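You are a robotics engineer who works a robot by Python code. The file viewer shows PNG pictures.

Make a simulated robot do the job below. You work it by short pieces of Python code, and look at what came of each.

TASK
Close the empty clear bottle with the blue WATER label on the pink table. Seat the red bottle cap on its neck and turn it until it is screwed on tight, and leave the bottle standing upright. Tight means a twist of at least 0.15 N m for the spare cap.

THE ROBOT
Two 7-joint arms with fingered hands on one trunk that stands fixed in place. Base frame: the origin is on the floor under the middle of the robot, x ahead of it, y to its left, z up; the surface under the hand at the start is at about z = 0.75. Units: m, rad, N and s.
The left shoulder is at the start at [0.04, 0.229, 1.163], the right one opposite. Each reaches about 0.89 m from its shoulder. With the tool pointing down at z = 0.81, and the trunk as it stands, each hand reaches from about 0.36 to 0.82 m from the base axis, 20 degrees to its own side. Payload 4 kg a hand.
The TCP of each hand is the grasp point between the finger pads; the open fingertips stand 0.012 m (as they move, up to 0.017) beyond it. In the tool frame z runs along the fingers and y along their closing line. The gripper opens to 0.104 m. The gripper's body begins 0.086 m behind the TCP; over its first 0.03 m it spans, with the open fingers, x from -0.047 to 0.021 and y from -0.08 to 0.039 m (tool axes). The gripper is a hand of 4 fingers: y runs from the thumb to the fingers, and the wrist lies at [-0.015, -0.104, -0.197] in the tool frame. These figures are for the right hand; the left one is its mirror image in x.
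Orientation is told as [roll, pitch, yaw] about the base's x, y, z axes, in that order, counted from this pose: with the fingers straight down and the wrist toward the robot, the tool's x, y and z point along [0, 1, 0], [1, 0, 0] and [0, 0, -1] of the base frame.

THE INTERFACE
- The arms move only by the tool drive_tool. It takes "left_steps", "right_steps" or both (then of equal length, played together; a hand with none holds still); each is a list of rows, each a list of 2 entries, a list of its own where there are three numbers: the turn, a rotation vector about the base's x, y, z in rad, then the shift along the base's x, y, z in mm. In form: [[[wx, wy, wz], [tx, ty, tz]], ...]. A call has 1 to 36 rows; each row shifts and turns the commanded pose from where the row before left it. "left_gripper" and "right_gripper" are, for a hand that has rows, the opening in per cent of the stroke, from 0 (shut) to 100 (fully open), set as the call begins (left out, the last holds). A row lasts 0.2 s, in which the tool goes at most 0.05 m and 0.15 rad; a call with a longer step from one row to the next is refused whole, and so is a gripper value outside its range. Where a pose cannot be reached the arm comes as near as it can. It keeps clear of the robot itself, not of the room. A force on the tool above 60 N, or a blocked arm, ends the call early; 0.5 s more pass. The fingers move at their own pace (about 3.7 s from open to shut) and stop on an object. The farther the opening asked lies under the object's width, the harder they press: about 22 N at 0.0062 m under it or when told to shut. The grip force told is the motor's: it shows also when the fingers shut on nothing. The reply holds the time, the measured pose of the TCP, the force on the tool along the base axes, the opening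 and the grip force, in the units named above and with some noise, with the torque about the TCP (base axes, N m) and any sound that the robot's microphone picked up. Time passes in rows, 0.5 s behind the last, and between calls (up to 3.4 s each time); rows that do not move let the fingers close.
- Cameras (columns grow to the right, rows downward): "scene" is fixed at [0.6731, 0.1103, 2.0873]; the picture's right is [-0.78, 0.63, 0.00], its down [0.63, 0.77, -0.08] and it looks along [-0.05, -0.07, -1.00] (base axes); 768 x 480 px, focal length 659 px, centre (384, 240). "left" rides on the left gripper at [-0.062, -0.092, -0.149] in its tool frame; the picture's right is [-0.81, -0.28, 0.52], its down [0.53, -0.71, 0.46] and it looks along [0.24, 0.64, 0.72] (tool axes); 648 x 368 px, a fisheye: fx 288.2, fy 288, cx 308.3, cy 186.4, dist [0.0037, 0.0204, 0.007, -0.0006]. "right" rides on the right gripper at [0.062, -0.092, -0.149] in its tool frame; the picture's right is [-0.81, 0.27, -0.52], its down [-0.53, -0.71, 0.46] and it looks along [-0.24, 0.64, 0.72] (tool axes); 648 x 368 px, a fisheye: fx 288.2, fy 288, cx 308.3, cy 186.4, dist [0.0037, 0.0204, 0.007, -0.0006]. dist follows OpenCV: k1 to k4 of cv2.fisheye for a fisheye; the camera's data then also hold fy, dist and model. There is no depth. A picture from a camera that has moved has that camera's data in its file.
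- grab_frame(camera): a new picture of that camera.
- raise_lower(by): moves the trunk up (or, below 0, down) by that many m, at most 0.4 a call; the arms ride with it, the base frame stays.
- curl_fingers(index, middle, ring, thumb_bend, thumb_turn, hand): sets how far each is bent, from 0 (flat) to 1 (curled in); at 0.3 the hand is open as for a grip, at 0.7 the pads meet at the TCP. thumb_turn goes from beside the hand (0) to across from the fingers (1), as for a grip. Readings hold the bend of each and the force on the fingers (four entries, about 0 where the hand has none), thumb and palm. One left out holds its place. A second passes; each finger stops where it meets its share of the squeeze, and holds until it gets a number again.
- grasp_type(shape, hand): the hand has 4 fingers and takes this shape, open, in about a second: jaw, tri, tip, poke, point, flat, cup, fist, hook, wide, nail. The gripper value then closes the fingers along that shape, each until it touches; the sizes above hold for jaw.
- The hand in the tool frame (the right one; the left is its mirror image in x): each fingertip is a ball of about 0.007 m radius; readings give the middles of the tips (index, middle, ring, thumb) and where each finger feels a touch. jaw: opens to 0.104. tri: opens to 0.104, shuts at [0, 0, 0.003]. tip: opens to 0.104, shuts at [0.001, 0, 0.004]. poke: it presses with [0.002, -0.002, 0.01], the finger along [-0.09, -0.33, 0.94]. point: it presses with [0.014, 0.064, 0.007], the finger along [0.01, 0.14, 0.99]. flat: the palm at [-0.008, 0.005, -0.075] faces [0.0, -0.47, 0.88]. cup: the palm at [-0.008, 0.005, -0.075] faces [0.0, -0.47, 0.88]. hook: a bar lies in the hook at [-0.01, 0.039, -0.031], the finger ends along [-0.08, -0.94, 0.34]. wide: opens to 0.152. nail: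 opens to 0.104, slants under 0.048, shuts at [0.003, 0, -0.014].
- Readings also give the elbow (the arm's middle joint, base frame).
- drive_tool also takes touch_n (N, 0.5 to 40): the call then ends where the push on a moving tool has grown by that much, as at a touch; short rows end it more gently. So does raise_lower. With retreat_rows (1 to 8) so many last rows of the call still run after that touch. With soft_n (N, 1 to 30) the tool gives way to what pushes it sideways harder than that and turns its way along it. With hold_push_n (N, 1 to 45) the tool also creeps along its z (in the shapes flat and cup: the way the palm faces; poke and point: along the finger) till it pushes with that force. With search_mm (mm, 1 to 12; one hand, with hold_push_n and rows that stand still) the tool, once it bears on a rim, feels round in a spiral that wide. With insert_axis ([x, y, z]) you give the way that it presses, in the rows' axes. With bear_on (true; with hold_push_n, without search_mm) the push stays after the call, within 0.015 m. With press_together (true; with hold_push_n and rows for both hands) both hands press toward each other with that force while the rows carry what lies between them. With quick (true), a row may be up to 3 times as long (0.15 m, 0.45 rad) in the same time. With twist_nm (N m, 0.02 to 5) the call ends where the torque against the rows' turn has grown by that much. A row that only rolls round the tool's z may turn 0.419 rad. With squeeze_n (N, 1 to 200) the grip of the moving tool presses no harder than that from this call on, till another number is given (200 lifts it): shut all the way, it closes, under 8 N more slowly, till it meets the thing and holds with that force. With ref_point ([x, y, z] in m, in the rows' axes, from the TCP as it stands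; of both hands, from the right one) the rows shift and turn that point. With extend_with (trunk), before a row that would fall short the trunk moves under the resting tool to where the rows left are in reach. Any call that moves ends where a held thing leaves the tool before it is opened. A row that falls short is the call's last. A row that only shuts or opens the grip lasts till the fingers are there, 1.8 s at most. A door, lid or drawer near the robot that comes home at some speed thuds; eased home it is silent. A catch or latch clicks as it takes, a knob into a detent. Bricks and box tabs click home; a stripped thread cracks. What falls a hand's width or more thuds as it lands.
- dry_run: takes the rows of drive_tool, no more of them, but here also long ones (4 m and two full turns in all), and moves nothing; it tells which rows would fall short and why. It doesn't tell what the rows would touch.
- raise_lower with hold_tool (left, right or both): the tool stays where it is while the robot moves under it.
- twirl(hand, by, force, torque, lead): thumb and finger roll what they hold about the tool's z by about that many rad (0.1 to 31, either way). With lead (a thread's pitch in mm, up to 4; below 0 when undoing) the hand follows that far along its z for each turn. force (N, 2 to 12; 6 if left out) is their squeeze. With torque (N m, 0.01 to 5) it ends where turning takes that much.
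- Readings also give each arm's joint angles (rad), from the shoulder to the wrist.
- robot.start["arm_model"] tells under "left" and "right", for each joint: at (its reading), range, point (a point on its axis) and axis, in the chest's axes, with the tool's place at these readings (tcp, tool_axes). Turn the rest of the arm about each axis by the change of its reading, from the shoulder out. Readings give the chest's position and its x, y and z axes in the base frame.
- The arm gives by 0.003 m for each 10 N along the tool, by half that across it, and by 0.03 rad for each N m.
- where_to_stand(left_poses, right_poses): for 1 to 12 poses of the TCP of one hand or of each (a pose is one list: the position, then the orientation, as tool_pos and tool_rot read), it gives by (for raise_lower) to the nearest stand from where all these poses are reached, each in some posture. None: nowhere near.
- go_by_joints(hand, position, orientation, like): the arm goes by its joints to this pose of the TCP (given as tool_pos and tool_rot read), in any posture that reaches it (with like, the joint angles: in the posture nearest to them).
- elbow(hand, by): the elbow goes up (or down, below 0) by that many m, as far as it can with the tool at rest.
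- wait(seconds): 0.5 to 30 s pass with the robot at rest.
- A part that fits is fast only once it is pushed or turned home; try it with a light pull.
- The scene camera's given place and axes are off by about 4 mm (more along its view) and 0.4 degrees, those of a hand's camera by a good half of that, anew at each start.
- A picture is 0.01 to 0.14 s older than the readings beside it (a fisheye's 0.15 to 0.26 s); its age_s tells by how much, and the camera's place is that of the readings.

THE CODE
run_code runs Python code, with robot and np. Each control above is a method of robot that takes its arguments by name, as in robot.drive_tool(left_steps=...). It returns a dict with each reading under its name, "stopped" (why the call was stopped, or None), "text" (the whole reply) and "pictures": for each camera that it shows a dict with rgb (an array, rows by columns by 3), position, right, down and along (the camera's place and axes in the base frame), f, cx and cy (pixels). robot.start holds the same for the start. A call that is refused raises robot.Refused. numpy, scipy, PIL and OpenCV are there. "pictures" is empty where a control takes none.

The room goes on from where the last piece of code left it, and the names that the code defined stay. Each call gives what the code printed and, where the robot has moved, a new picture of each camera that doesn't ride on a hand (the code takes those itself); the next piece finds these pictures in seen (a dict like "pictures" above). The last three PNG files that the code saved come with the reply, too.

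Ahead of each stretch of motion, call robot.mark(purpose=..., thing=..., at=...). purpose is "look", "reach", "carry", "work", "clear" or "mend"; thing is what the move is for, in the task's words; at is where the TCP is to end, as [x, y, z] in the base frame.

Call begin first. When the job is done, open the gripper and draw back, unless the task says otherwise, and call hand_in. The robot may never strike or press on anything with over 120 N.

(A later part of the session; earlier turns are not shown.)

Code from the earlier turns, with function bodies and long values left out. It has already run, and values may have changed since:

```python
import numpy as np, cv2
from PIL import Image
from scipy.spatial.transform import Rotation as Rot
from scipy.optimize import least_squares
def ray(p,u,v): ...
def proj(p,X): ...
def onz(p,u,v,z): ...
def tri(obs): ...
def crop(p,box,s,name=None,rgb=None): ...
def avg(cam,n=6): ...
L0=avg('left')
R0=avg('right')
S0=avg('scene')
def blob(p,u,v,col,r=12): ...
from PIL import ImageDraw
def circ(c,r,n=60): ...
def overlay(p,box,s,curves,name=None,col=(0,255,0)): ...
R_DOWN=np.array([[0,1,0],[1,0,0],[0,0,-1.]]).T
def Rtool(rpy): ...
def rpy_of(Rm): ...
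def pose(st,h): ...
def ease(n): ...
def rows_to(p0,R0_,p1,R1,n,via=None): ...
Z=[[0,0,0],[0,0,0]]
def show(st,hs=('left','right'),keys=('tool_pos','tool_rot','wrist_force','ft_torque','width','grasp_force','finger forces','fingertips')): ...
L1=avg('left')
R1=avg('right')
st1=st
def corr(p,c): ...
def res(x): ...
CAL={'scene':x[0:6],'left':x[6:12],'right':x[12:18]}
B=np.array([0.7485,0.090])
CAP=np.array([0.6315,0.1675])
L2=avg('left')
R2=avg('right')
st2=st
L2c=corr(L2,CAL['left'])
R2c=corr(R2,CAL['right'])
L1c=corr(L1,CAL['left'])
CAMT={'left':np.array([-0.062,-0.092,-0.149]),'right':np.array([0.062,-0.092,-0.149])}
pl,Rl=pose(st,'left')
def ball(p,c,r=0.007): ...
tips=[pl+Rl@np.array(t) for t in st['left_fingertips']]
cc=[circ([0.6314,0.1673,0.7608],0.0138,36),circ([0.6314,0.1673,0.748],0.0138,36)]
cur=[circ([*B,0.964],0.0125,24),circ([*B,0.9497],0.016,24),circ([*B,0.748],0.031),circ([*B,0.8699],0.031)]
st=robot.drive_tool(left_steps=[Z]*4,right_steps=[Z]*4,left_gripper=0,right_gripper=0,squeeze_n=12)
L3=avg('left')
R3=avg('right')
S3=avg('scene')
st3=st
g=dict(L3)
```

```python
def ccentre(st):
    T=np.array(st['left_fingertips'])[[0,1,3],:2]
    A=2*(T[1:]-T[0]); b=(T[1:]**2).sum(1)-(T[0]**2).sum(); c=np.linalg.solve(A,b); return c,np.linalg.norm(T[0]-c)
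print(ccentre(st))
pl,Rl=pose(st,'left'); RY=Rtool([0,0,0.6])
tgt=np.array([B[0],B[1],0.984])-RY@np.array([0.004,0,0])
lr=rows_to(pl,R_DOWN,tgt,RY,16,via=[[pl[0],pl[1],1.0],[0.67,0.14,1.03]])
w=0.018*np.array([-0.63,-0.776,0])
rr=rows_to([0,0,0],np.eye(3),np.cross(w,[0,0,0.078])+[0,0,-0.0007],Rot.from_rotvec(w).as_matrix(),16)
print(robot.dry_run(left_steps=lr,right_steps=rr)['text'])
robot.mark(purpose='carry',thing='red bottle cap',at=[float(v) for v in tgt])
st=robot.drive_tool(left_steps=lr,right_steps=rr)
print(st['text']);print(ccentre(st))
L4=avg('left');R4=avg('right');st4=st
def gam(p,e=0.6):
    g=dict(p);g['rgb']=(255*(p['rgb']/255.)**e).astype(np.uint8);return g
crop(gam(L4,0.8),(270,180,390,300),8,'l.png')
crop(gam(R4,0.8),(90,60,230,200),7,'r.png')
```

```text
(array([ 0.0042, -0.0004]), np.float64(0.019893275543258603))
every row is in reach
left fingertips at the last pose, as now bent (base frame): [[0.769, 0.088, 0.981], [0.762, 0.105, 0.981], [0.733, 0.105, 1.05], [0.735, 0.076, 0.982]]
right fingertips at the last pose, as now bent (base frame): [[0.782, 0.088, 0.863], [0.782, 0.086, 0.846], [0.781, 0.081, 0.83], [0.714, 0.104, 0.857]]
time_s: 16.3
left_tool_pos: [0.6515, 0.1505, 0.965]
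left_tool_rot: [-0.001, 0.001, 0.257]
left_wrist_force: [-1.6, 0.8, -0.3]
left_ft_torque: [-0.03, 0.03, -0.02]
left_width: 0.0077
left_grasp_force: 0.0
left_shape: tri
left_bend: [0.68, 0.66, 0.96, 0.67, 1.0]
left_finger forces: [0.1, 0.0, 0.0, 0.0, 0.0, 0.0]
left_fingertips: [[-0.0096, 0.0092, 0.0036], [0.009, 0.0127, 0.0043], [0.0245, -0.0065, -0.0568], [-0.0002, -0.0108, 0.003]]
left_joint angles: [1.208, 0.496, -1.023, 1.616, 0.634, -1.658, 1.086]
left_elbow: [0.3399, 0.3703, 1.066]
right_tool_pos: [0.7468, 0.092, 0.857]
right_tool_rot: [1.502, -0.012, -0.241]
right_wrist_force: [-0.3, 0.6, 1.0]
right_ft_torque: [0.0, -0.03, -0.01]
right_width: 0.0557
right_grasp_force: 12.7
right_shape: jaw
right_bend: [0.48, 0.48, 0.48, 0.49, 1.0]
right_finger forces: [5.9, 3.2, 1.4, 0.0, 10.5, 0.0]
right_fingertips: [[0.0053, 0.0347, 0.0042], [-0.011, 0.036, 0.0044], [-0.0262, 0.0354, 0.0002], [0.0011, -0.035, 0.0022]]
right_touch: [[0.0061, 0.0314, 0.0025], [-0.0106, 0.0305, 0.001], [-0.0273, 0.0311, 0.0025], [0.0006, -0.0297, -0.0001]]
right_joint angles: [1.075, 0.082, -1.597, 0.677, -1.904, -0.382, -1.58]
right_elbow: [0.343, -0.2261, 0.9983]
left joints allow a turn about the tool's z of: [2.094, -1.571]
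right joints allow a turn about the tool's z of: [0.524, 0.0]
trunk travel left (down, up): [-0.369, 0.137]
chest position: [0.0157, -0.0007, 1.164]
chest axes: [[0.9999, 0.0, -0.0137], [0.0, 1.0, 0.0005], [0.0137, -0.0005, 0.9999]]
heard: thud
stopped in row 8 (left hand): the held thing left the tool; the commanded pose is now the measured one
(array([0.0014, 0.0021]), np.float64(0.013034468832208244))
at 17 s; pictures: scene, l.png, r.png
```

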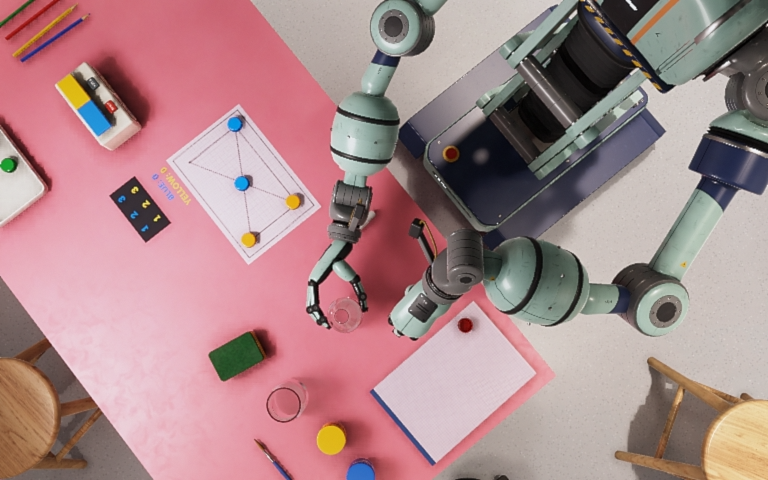

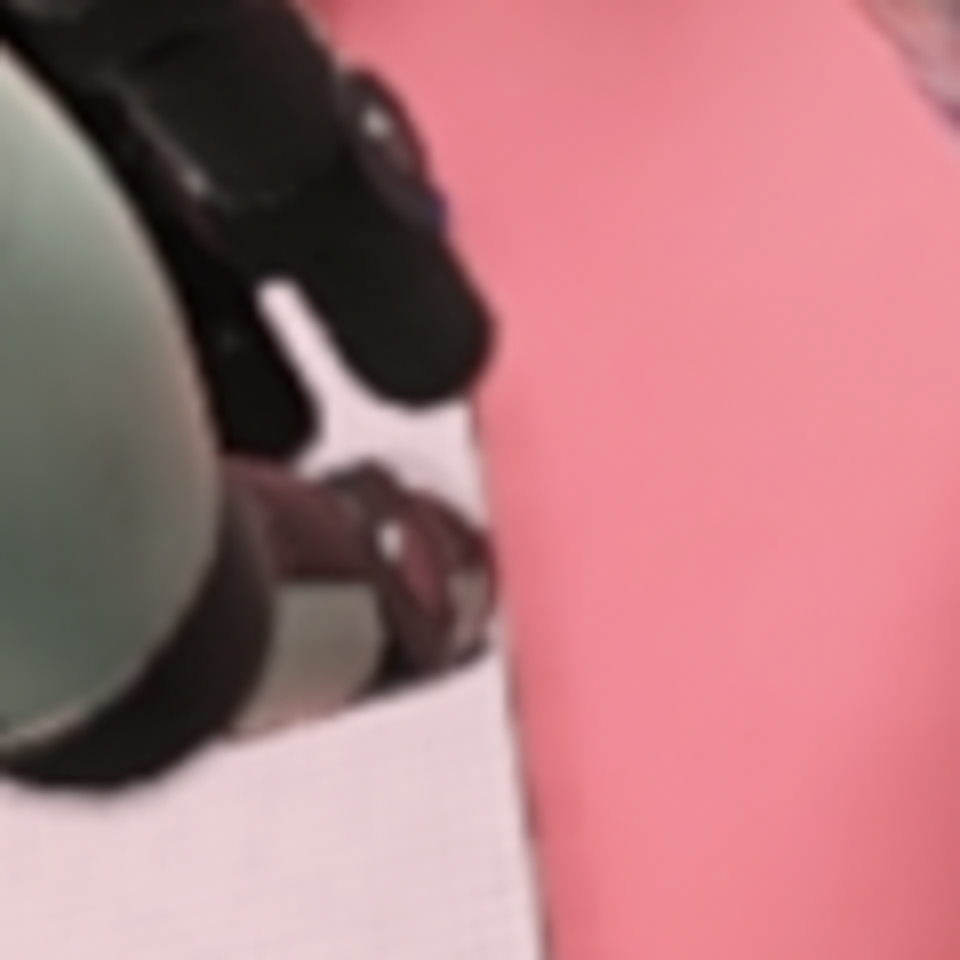

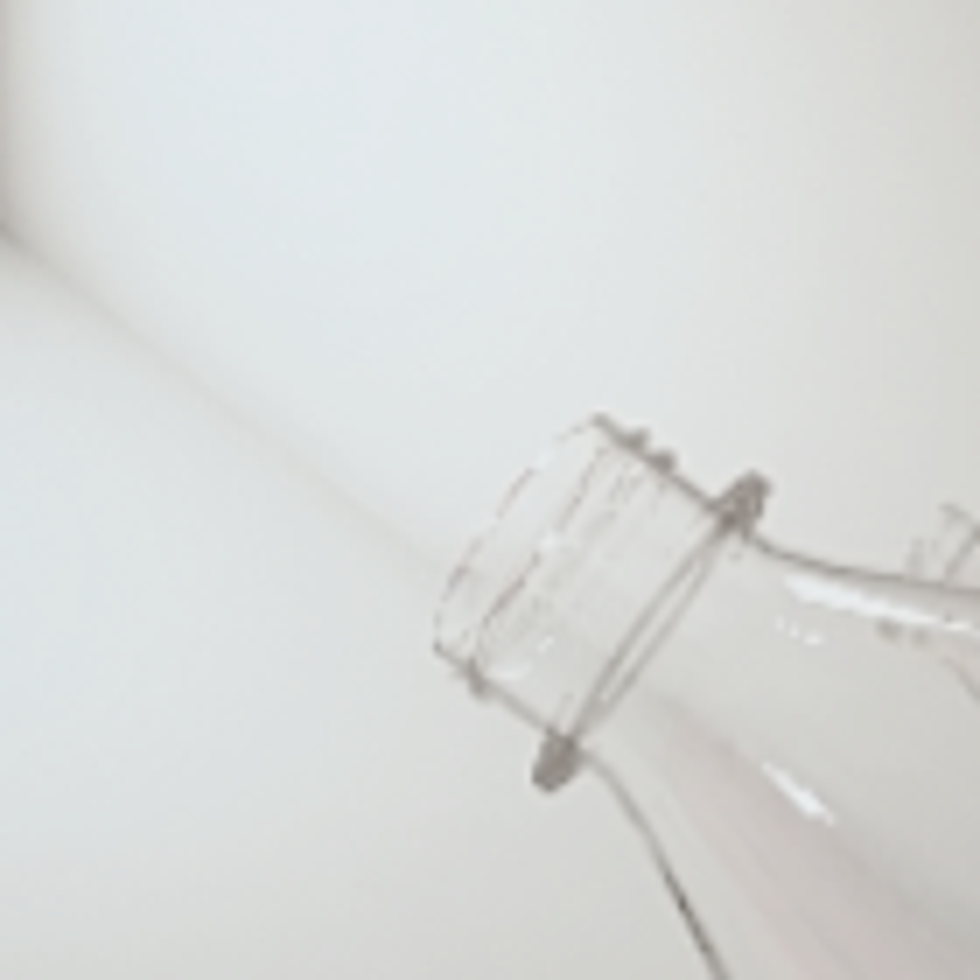

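```python
S4=avg('scene');L4=avg('left')
crop(gam(S4,0.8),(445,305,485,345),20,'s.png')
crop(gam(L4,0.8),(0,0,648,368),2,'l.png')
crop(gam(R4,0.8),(0,0,648,368),2,'r.png')
print(onz(corr(S4,CAL['scene']),465,325,0.765))
```

```text
[0.5815 0.2542 0.765 ]
at 17 s; pictures: s.png, l.png, r.png
```

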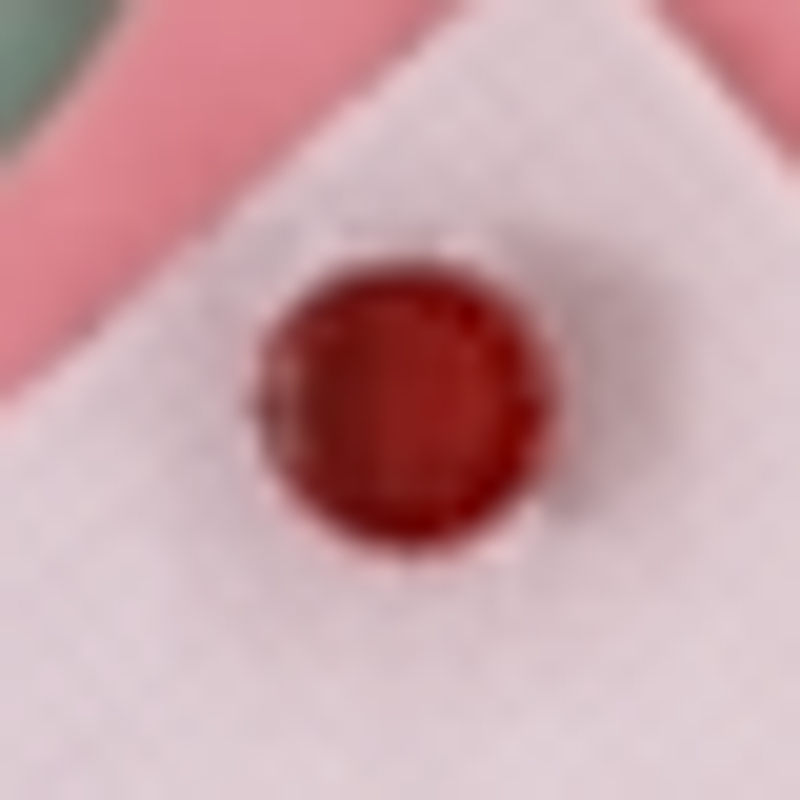

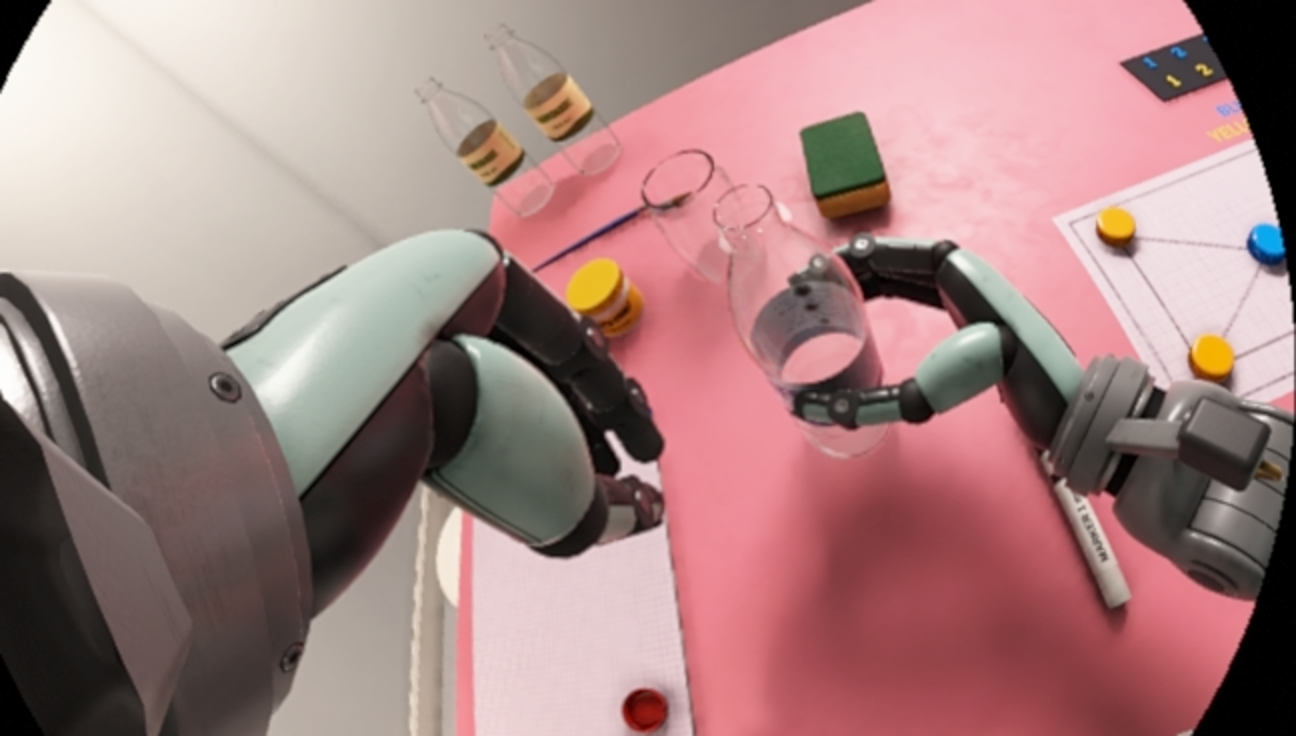

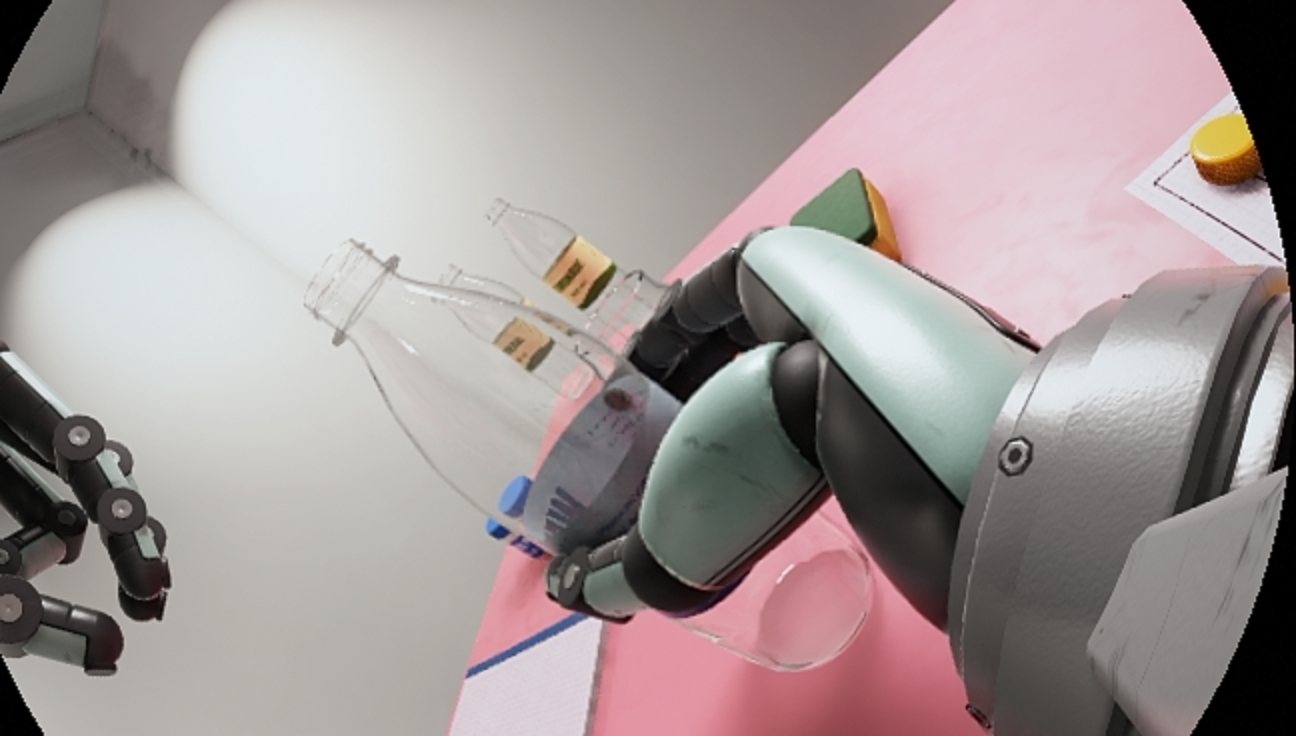

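```python
from scipy.ndimage import map_coordinates
from scipy.spatial import ConvexHull
def Mc(p): 
    M=np.c_[p['right'],p['down'],p['along']];u,_,vt=np.linalg.svd(M);return u@vt
RCT={}
for h,lst in (('left',[(L0,robot.start),(L1,st1),(L2,st2),(L3,st3),(L4,st4)]),('right',[(R0,robot.start),(R1,st1),(R2,st2),(R3,st3),(R4,st4)])):
    RCT[h]=Rot.from_matrix([pose(s,h)[1].T@Mc(p) for p,s in lst]).mean().as_matrix()
    print(h,RCT[h].T)
    for p,s in lst:
        Rm=Mc(p)@RCT[h].T; print(p['position']-Rm@CAMT[h],rpy_of(Rm),s[h+'_tool_pos'],s[h+'_tool_rot'])
def tpose(p,h='left'):
    Rm=Mc(p)@RCT[h].T; return p['position']-Rm@CAMT[h],Rm
def edge_pts(p,c,r,angs,ch=1):
    a=p['rgb'].astype(float)[...,ch]; out=[]
    for t in np.radians(angs):
        rs=np.linspace(0.6*r,1.45*r,60); u=c[0]+rs*np.cos(t);v=c[1]+rs*np.sin(t)
        pr_=map_coordinates(a,[v-0.5,u-0.5],order=3,mode='nearest'); g=np.gradient(pr_); i=g.argmax()
        out.append([u[i],v[i]])
    return np.array(out)
def cyl(c,R,H,Rm=np.eye(3)):
    k=circ([0,0,0],R,72); return np.r_[k,k+[0,0,H]]@Rm.T+c
def sd(q,e):
    eq=ConvexHull(q).equations; return (e@eq[:,:2].T+eq[:,2]).max(1)
E={'L0':(L0,edge_pts(L0,(456.5,240.3),7.6,range(0,360,15))),
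'L1':(L1,edge_pts(L1,(349,258.7),18.5,list(range(160,360,10))+list(range(0,90,10)))),
'L2':(L2,edge_pts(L2,(316.5,243),22,list(range(210,360,8))+list(range(0,60,8)))),
'L3':(L3,edge_pts(L3,(314,242),22,list(range(212,236,4))+list(range(312,360,4))+list(range(0,28,4))))}
ims=[]
for k,(p,e) in E.items():
    c=e.mean(0).astype(int); box=(c[0]-35,c[1]-30,c[0]+30,c[1]+35); im=crop(gam(p),box,7); d=ImageDraw.Draw(im)
    for x_,y_ in (e-box[:2])*7: d.ellipse([x_-1.5,y_-1.5,x_+1.5,y_+1.5],fill=(0,255,0))
    ims.append(np.array(im))
Image.fromarray(np.vstack([np.hstack(ims[:2]),np.hstack(ims[2:])])).save('e.png')
```

```text
left [[-0.8101 -0.2754  0.5175]
 [ 0.5331 -0.7134  0.4548]
 [ 0.2439  0.6443  0.7248]]
[0.56   0.2828 1.1495] [ 0.0006  0.001  -0.0004] [0.5603, 0.281, 1.1504] [0.001, 0.002, 0.0]
[0.6295 0.1707 0.8138] [-0.0001  0.0026  0.0002] [0.6304, 0.1708, 0.8135] [0.001, 0.002, 0.0]
[0.6307 0.1676 0.7634] [ 0.002   0.0022 -0.0002] [0.6294, 0.1663, 0.7616] [0.001, 0.002, 0.0]
[0.6312 0.1674 0.763 ] [0.002  0.0022 0.0001] [0.6299, 0.1661, 0.7612] [0.001, 0.002, 0.0]
[0.6529 0.1524 0.9653] [-0.0015  0.0009  0.2572] [0.6515, 0.1505, 0.965] [-0.001, 0.001, 0.257]
right [[-0.81    0.2744 -0.5183]
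 [-0.5329 -0.7134  0.4551]
 [-0.2449  0.6448  0.7241]]
[ 0.5995 -0.1801  1.1144] [-0.0017  0.0027 -0.0013] [0.5993, -0.1791, 1.1155] [-0.001, 0.002, -0.003]
[0.7306 0.02   0.8638] [ 1.501   0.0014 -0.2483] [0.731, 0.0187, 0.8644] [1.501, 0.002, -0.248]
[0.7485 0.0919 0.8559] [ 1.5029 -0.0005 -0.243 ] [0.7482, 0.0918, 0.8566] [1.502, -0.002, -0.243]
[0.7484 0.0917 0.8559] [ 1.5024 -0.0008 -0.2432] [0.7482, 0.0916, 0.8566] [1.502, -0.002, -0.243]
[0.7457 0.0932 0.8558] [ 1.5014 -0.0124 -0.2413] [0.7468, 0.092, 0.857] [1.502, -0.012, -0.241]
at 17 s; pictures: e.png
```

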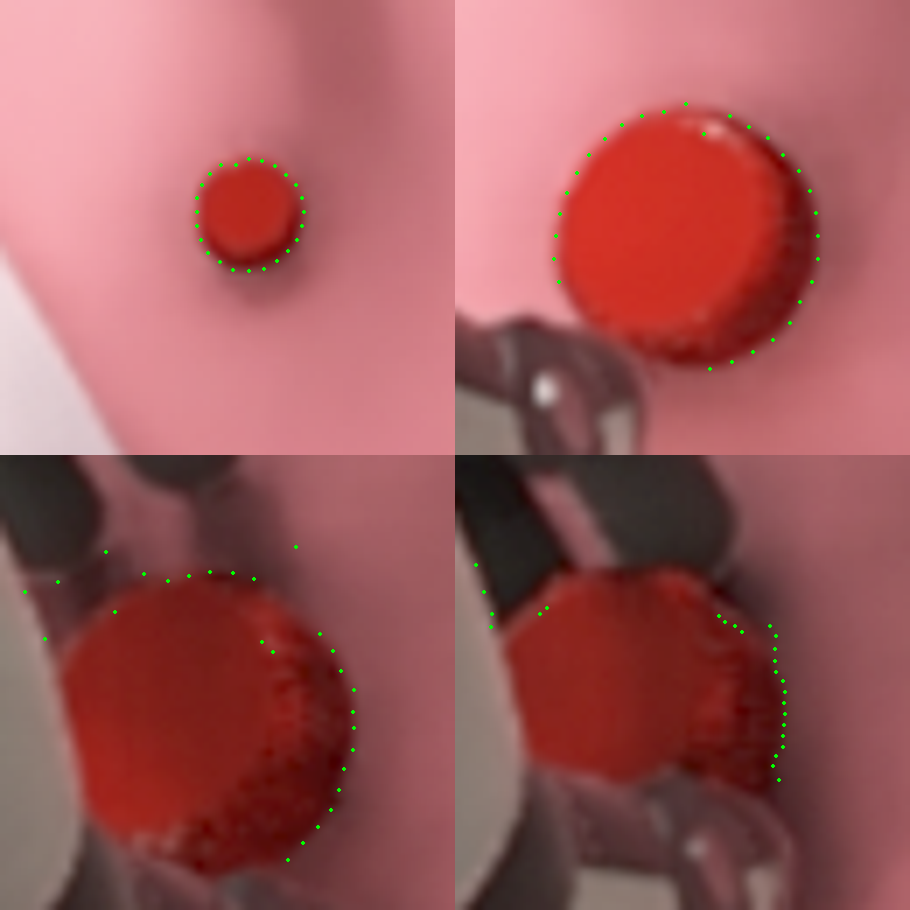

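```python
def edge2(p,c,r,angs,th=0.22):
    a=p['rgb'].astype(float); a=cv2.GaussianBlur(a,(0,0),0.6); q=(a[...,1]+1)/(a[...,0]+3); out=[]
    for t in np.radians(angs):
        rs=np.linspace(1.4*r,0.6*r,90); u=c[0]+rs*np.cos(t);v=c[1]+rs*np.sin(t)
        pr_=map_coordinates(q,[v-0.5,u-0.5],order=1,mode='nearest'); i=np.argmax(pr_<th)
        out.append([u[i],v[i]])
    return np.array(out)
def showE(E,name='e.png'):
    ims=[]
    for k,(p,e) in E.items():
        c=e.mean(0).astype(int); box=(c[0]-35,c[1]-30,c[0]+30,c[1]+35); im=crop(gam(p),box,7); d=ImageDraw.Draw(im)
        for x_,y_ in (e-box[:2])*7: d.ellipse([x_-1.5,y_-1.5,x_+1.5,y_+1.5],fill=(0,255,0))
        ims.append(np.array(im))
    Image.fromarray(np.hstack(ims)).save(name)
E['L2']=(L2,edge2(L2,(316.5,243),22,list(range(210,360,8))+list(range(0,60,8))))
E['L3']=(L3,edge2(L3,(314,242),22,list(range(212,244,4))+list(range(292,360,4))+list(range(0,28,4))))
showE(E)
def f(x,full=False):
    c=np.r_[x[5:11]]; r=list(c/np.r_[[.002]*3,[.004]*3])
    for k in ('L0','L1','L2'):
        p,e=E[k]; r+=list(sd(proj(corr(p,c),cyl(x[:3],x[3],x[4])),e)/0.5)
    return np.array(r)
s=least_squares(f,np.r_[0.632,0.169,0.75,0.0145,0.012,np.zeros(6)],x_scale=1e-3,loss='soft_l1');print(s.x,np.abs(s.fun).mean())
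xx=s.x
p3,R3_=tpose(L3);p2,R2_=tpose(L2)
print('cap bottom in tool, L2',R2_.T@(xx[:3]-p2))
s3=least_squares(lambda y: sd(proj(corr(L3,xx[5:]),cyl(np.r_[y[:2],xx[2]],xx[3],xx[4])),E['L3'][1]),xx[:2],x_scale=1e-3,loss='soft_l1')
print('L3',R3_.T@(np.r_[s3.x,xx[2]]-p3),np.round(s3.fun,1))
```

```text
[ 0.632   0.1683  0.7509  0.0148  0.0083  0.      0.      0.     -0.0001
  0.001  -0.001 ] 0.47304562928357086
cap bottom in tool, L2 [0.0006 0.0013 0.0125]
L3 [0.0018 0.0023 0.0121] [-1.1 -0.9 -0.8 -1.  -1.   1.5  1.7 -0.3  1.2  1.3  0.8  1.5  1.9  1.2
 -1.5 -1.2 -0.8 -0.4 -0.6 -0.4 -0.5 -0.5 -0.2  0.   0.  -0.2 -0.2 -0.4
 -0.2 -0.4 -0.   0.7]
at 17 s; pictures: e.png
```

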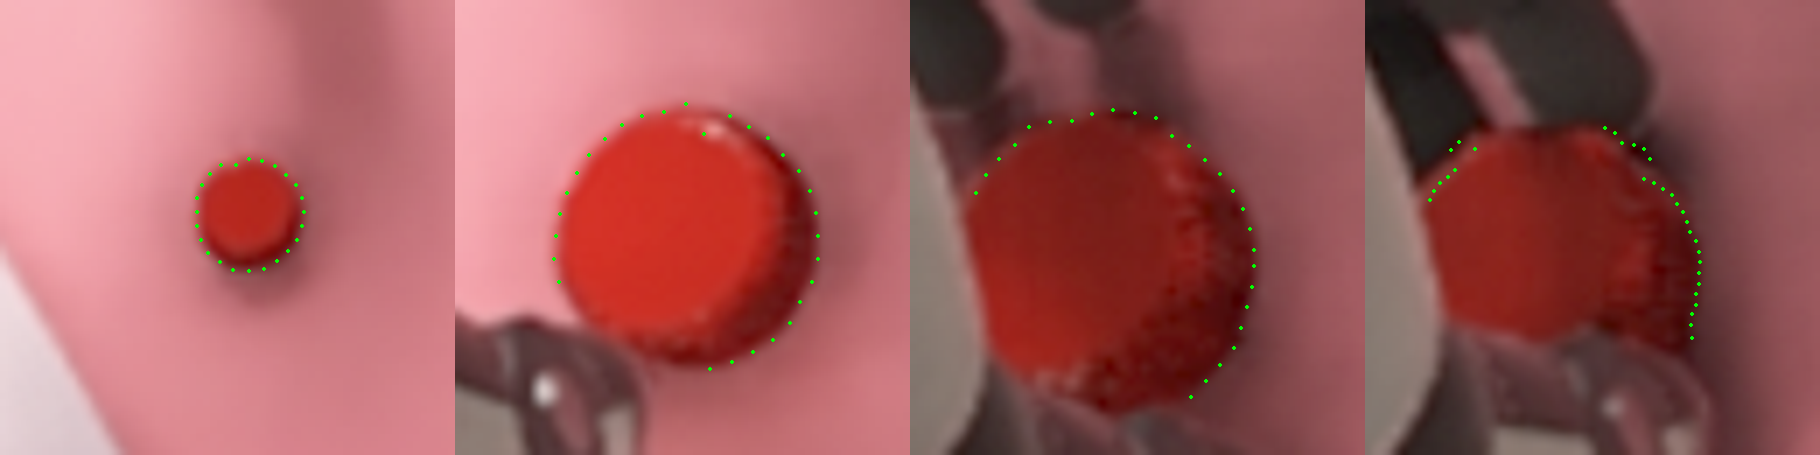

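```python
ims=[]
for p,s_ in ((L1,st1),(L2,st2),(L3,st3)):
    tp,tR=tpose(p); tips=[tp+tR@np.array(t) for t in s_['left_fingertips']]
    ims.append(np.array(overlay(gam(p),(270,170,360,315),6,[ball(p,t,0.006) for t in tips])))
Image.fromarray(np.hstack(ims)).save('e.png')
crop(gam(L4),(300,335,345,368),20,'l.png')
tp,tR=tpose(L4);tips=[tp+tR@np.array(t) for t in st4['left_fingertips']]
overlay(gam(R4),(0,200,120,350),7,[ball(R4,t,0.006) for t in tips],'r.png')
```

```text
at 17 s; pictures: e.png, l.png, r.png
```

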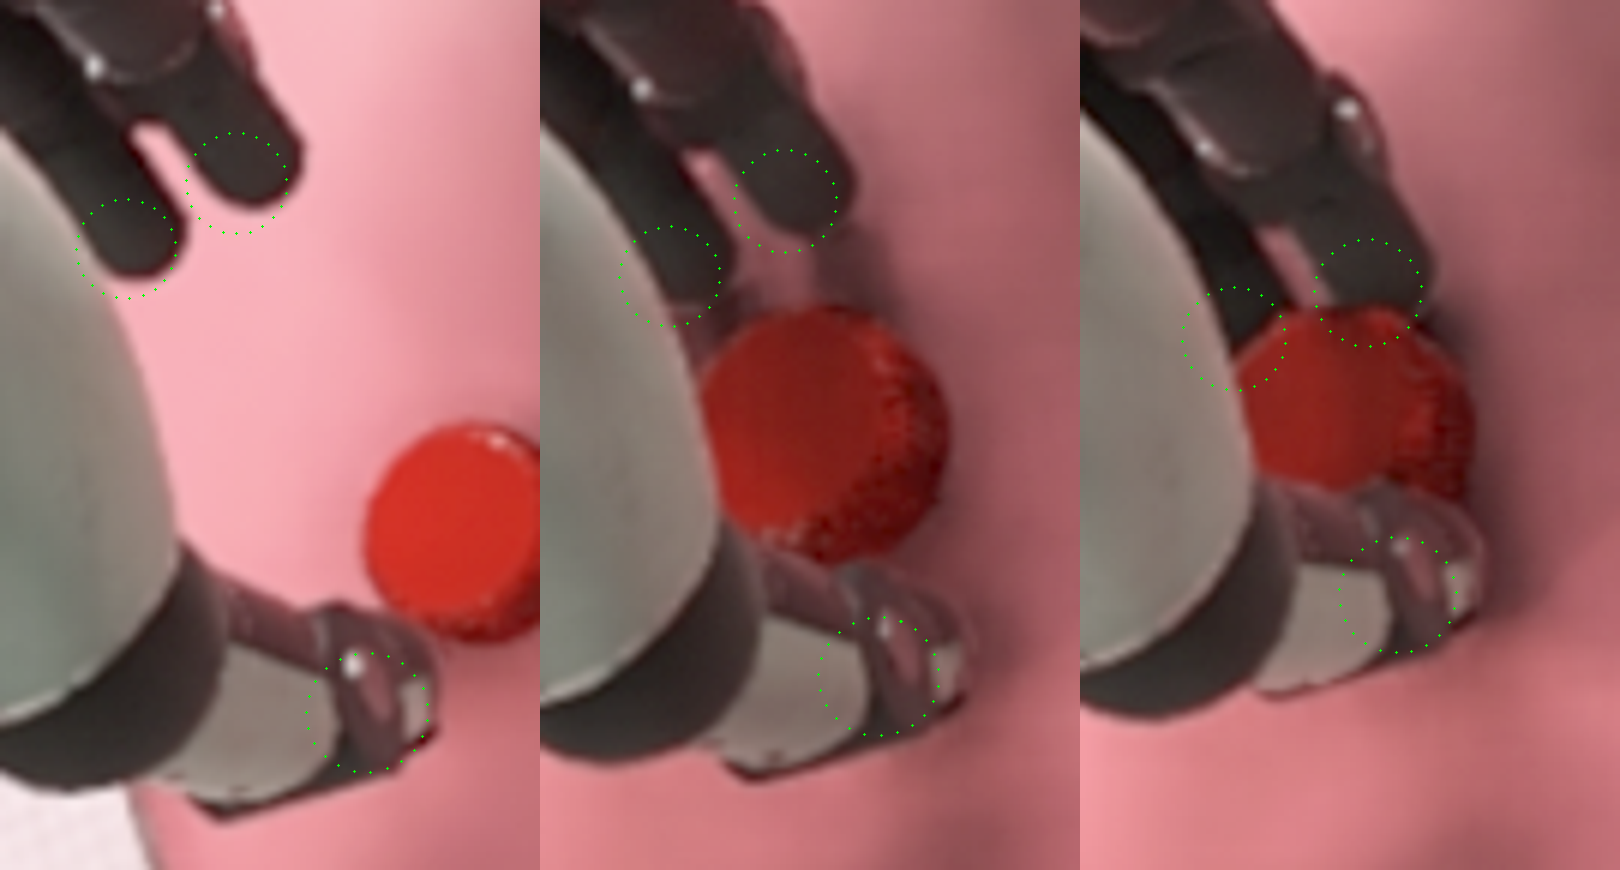

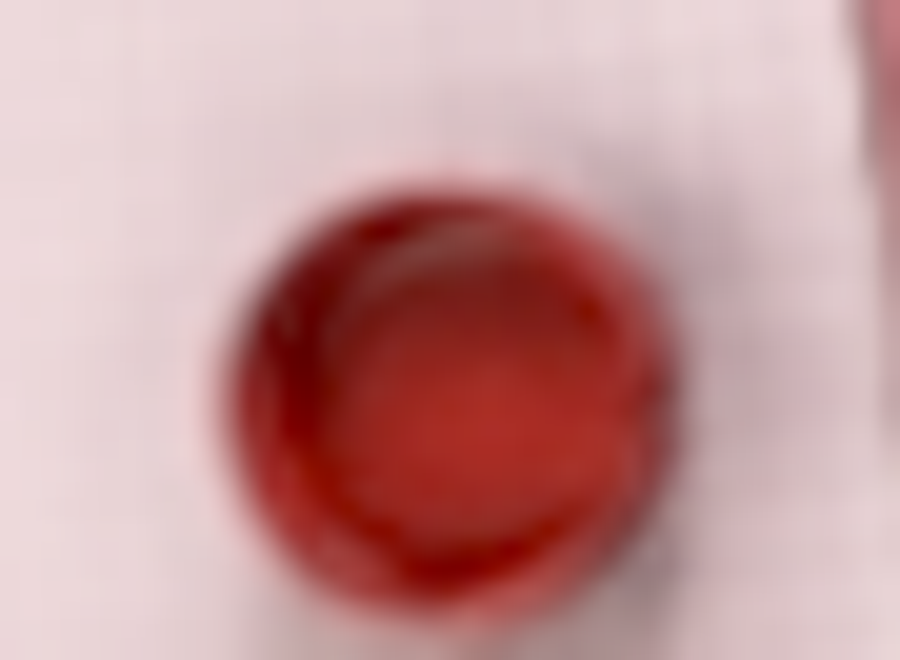

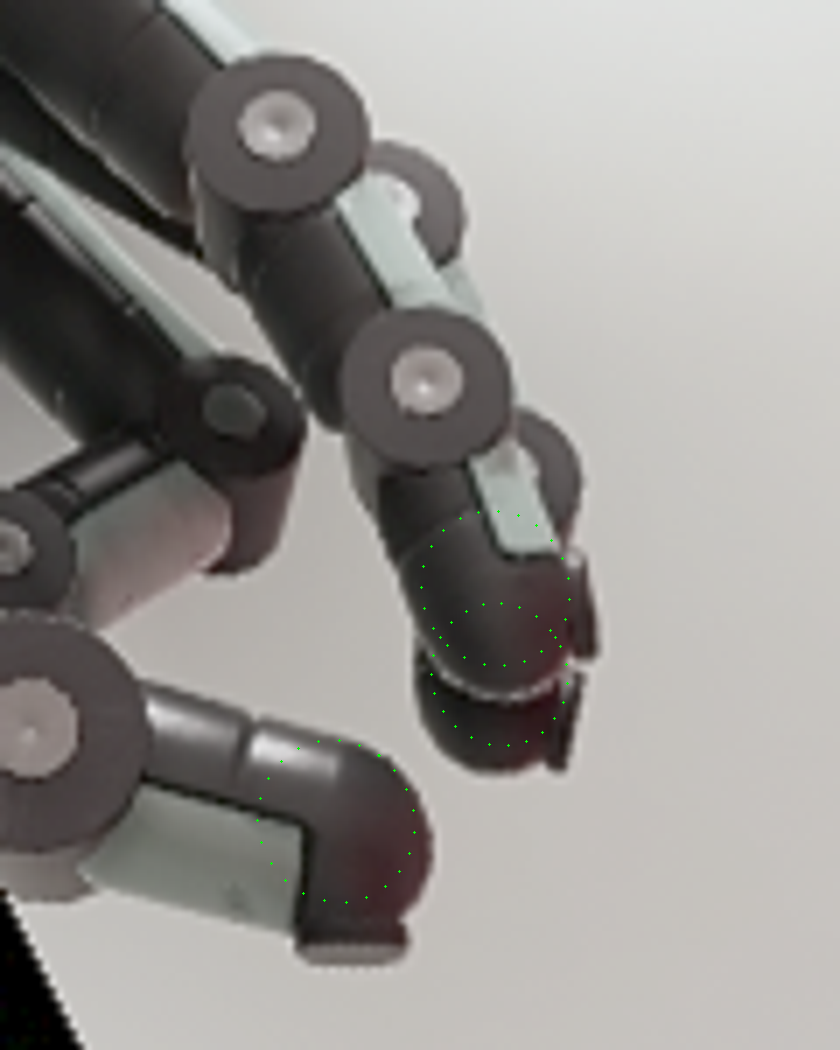

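```python
CAL['left']=np.r_[RCT['left'].T@np.array([0.0023,-0.0021,0]),0,0,0]
def Lc(p): return corr(p,CAL['left'])
s=least_squares(lambda x: np.concatenate([sd(proj(Lc(E[k][0]),cyl(x[:3],x[3],x[4])),E[k][1]) for k in ('L0','L1','L2')]),np.r_[0.632,0.169,0.75,0.0145,0.012],x_scale=1e-3,loss='soft_l1');print(s.x)
old=s.x[:2]
eS0=edge_pts(S0,(417.9,306.9),7.3,range(0,360,15)); eS4=edge_pts(S4,(465.3,325.2),7.4,range(0,360,15))
def fitxy(p,e,z,R=0.0148,H=0.009,x0=(0.6,0.2),Rm=np.eye(3)):
    s=least_squares(lambda x: sd(proj(p,cyl(np.r_[x[:2],z],x[2],H,Rm)),e),np.r_[x0,R],x_scale=1e-3,loss='soft_l1'); return s.x,np.abs(s.fun).mean()
a=fitxy(S0,eS0,0.751,x0=(0.632,0.168));b=fitxy(S4,eS4,0.757,x0=(0.5815,0.254));print(a,b,'scene-based',b[0][:2]+old-a[0][:2])
eL4=edge_pts(L4,(322.7,355.2),11,range(0,360,15))
for z in (0.752,0.756,0.76): print(z,fitxy(Lc(L4),eL4,z,x0=(0.5815,0.254)))
C2=np.array([0.580,0.2575])
pl,Rl=tpose(L4)
RA=Rtool([-0.70,0,0]);RB=Rtool([0.87,0,0])
lr=rows_to(pl,Rl,[*C2,0.80],RA,14,via=[[0.59,0.25,0.92]])
print(robot.dry_run(left_steps=lr+[[[0,0,0],[0,0,-33]]]+[[[0.157,0,0],[0,0,1]]]*10)['text'])
```

```text
[0.6303 0.171  0.7504 0.0149 0.0083]
(array([0.6333, 0.1704, 0.0144]), np.float64(0.23828511905343705)) (array([0.5836, 0.2574, 0.0144]), np.float64(0.11953025923370812)) scene-based [0.5806 0.258 ]
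0.752 (array([0.5811, 0.2645, 0.0149]), np.float64(0.2327306150456038))
0.756 (array([0.5811, 0.2623, 0.0147]), np.float64(0.2294054301151336))
0.76 (array([0.581 , 0.2602, 0.0145]), np.float64(0.22600127421779667))
every row is in reach
left fingertips at the last pose, as now bent (base frame): [[0.585, 0.254, 0.767], [0.587, 0.266, 0.78], [0.572, 0.231, 0.831], [0.571, 0.259, 0.774]]
at 17 s; pictures: scene
```

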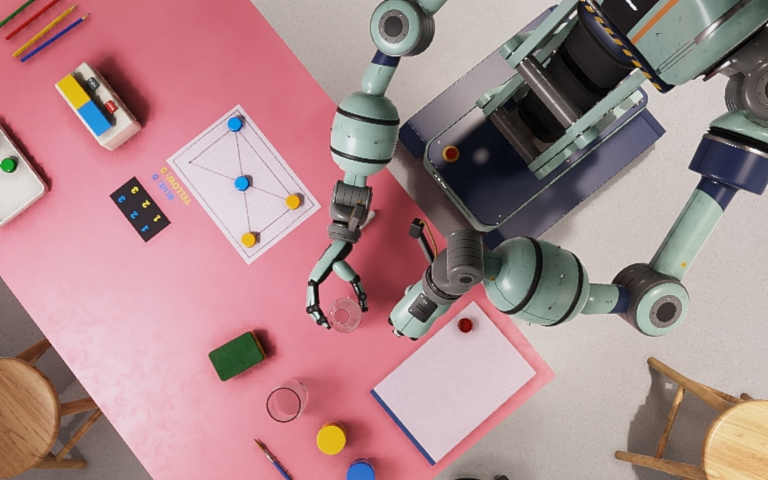

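```python
tgt=np.array([0.581,0.263,0.800])
robot.mark(purpose='mend',thing='red bottle cap',at=[float(v) for v in tgt])
st=robot.grasp_type(shape='tip',hand='left'); print(st['left_fingertips'])
lr=rows_to(pl,Rl,tgt,RA,12,via=[[0.59,0.25,0.92]])
st=robot.drive_tool(left_steps=lr,left_gripper=40)
show(st,('left',))
L5=avg('left');st5=st;print(tpose(L5)[0],rpy_of(tpose(L5)[1]))
crop(gam(L5,0.8),(0,0,648,368),2,'l.png')
tp,tR=tpose(L5); tips=[tp+tR@np.array(t) for t in st['left_fingertips']]
overlay(gam(Lc(L5)),(250,180,370,330),6,[ball(L5,t,0.006) for t in tips]+[cyl([0.581,0.260,0.76],0.0145,0.011)],'l2.png')
```

```text
[[-0.0015, 0.0577, 0.0033], [0.009, -0.0046, -0.0458], [0.0253, -0.0071, -0.0555], [-0.0007, -0.0566, 0.0023]]
t 20.5 stopped None
  left tool_pos [0.5809, 0.2622, 0.7976]
  left tool_rot [-0.702, 0.003, 0.002]
  left wrist_force [-0.8, -0.1, 0.3]
  left ft_torque [-0.04, -0.01, 0.01]
  left width 0.0398
  left grasp_force 0.0
  left finger forces [0.1, 0.1, 0.1, 0.0, 0.0, 0.1]
  left fingertips [[-0.0001, 0.0281, 0.004], [0.0092, -0.0037, -0.0468], [0.0253, -0.0071, -0.0555], [-0.0007, -0.0292, 0.0027]]
[0.5815 0.2624 0.7986] [-0.7045  0.0024  0.0006]
at 20 s; pictures: scene, l.png, l2.png
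```

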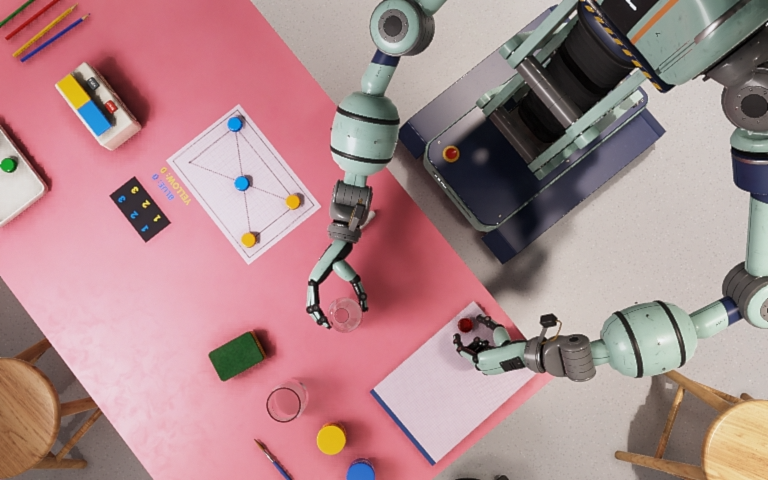

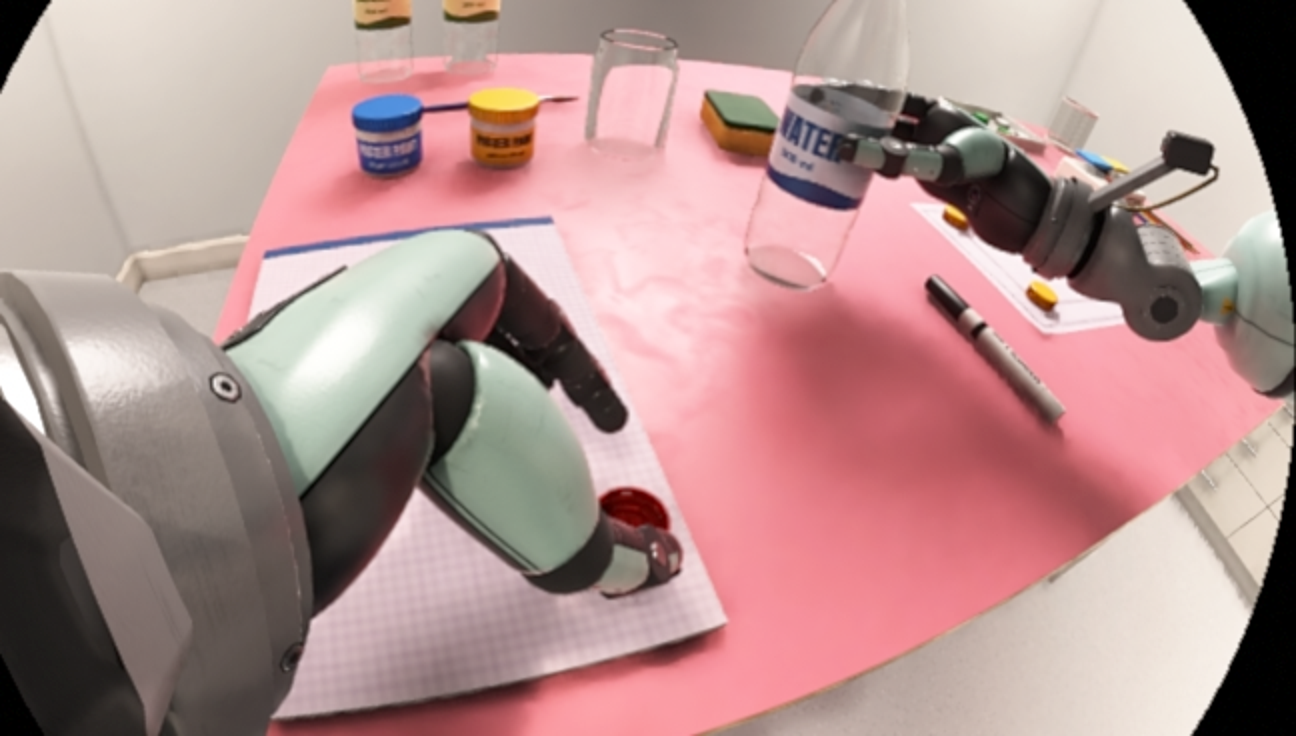

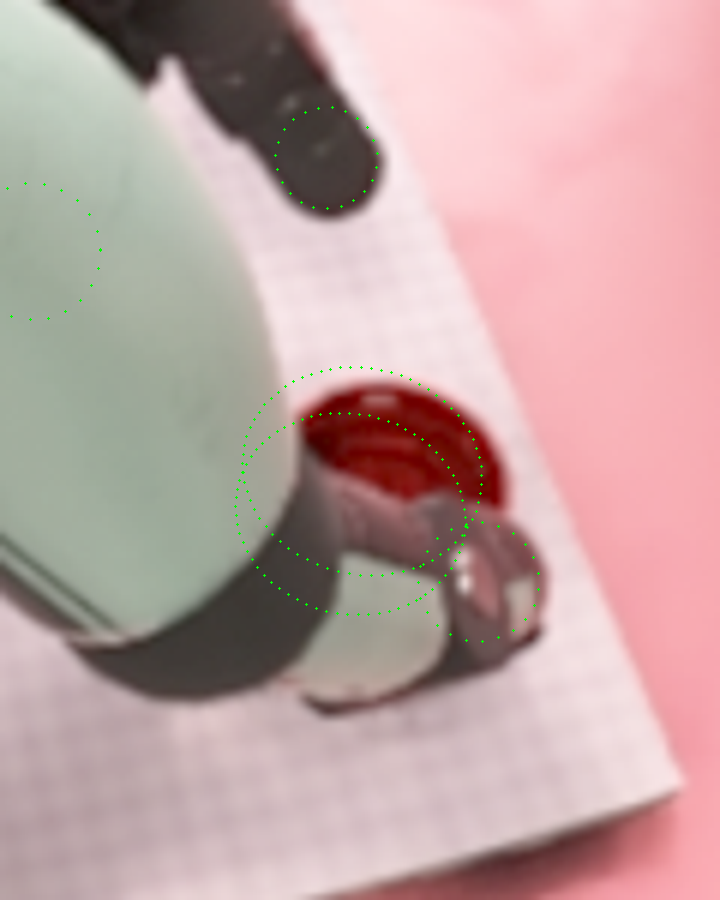

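```python
e5=edge_pts(L5,(314.5,261),18.5,range(238,360,6))
for z in (0.764,0.767,0.770):
    s=least_squares(lambda x: sd(proj(Lc(L5),circ([x[0],x[1],z],0.0146,72)),e5),[0.581,0.257],x_scale=1e-3,loss='soft_l1');print(z,s.x,np.abs(s.fun).mean())
tgt=np.array([0.5810,0.2597,0.7715])
robot.mark(purpose='mend',thing='red bottle cap',at=[0.581,0.2597,0.766])
lr=rows_to(tp,RA,tgt,RA,6)+[[[0,0,0],[0,0,-0.8]]]*11
st=robot.drive_tool(left_steps=lr,touch_n=2.5)
show(st,('left',));print(st.get('left_touch'))
L6=avg('left');st6=st;tp,tR=tpose(L6);print(tp,rpy_of(tR))
tips=[tp+tR@np.array(t) for t in st['left_fingertips']];print(tips)
overlay(gam(Lc(L6)),(260,180,370,310),7,[ball(L6,tips[i],0.006) for i in (0,3)]+[cyl([0.5806,0.2572,0.756],0.0146,0.011)],'l2.png')
```

```text
0.764 [0.5822 0.2547] 0.12590470832633785
0.767 [0.5805 0.2558] 0.11385703780449725
0.77 [0.5788 0.257 ] 0.11634990951714597
t 24.0 stopped stopped in row 14 (left hand): the force on the tool changed by as much as was asked; the commanded pose now lies on the row's line, as far along as the tool got
  left tool_pos [0.5802, 0.2604, 0.768]
  left tool_rot [-0.702, 0.002, 0.0]
  left wrist_force [-0.4, 0.5, 0.4]
  left ft_torque [-0.01, 0.03, 0.01]
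  left width 0.0421
  left grasp_force 0.0
  left finger forces [0.2, 0.0, 0.1, 0.0, 0.8, 0.0]
  left fingertips [[-0.0001, 0.0281, 0.004], [0.0092, -0.0037, -0.0468], [0.0253, -0.0071, -0.0555], [-0.0003, -0.0296, 0.0019]]
[None, None, None, [0.0066, -0.031, 0.0115]]
[0.5799 0.26   0.7681] [-0.6992  0.0014  0.0018]
[array([0.608 , 0.2574, 0.7651]), array([0.5762, 0.2972, 0.798 ]), array([0.5727, 0.3151, 0.7943]), array([0.5503, 0.2585, 0.7669])]
at 24 s; pictures: scene, l2.png
```

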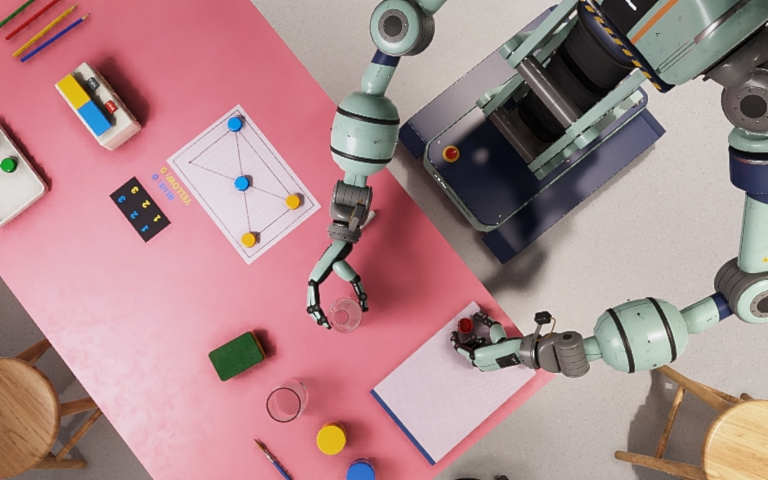

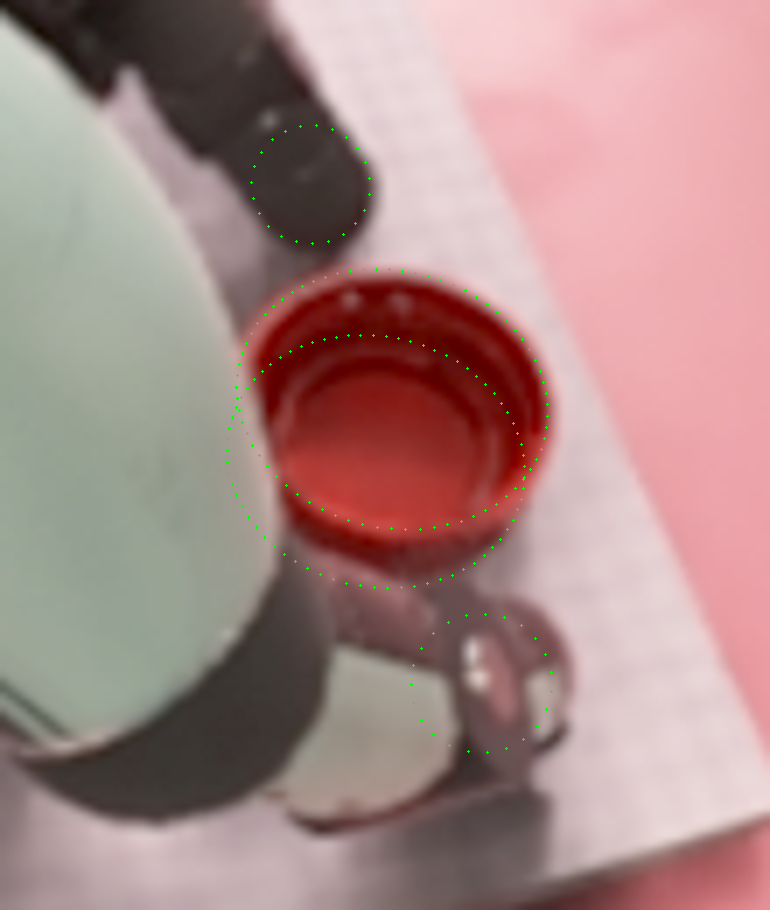

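```python
e6=edge_pts(L6,(316.3,238),21,list(range(215,360,6))+list(range(0,24,6)))
e6n=np.array([[260+x_/7,180+y_/7] for x_,y_ in [(410,537),(470,528),(510,505),(340,520)]])
showE({'a':(L5,e5),'b':(L6,np.r_[e6,e6n])})
def f(x): return np.r_[sd(proj(Lc(L5),circ(x[:3],x[3],72)),e5),sd(proj(Lc(L6),circ(x[:3],x[3],72)),np.r_[e6,e6n])]
s=least_squares(f,[0.581,0.257,0.767,0.0146],x_scale=1e-3,loss='soft_l1');print(s.x,np.abs(s.fun).mean())
for z in (0.765,0.767,0.769):
    s=least_squares(lambda x: sd(proj(Lc(L6),circ([x[0],x[1],z],x[2],72)),np.r_[e6,e6n]),[0.581,0.257,0.0146],x_scale=1e-3,loss='soft_l1');print(z,s.x,np.abs(s.fun).mean())
S6=avg('scene');crop(gam(S6,0.8),(440,300,500,355),16,'s.png')
```

```text
[0.5851 0.2534 0.7582 0.0153] 0.2351096261352166
0.765 [0.581  0.2559 0.0147] 0.20542028608200527
0.767 [0.5798 0.2566 0.0145] 0.20542028572753177
0.769 [0.5786 0.2573 0.0143] 0.20542028571528492
at 24 s; pictures: e.png, s.png
```

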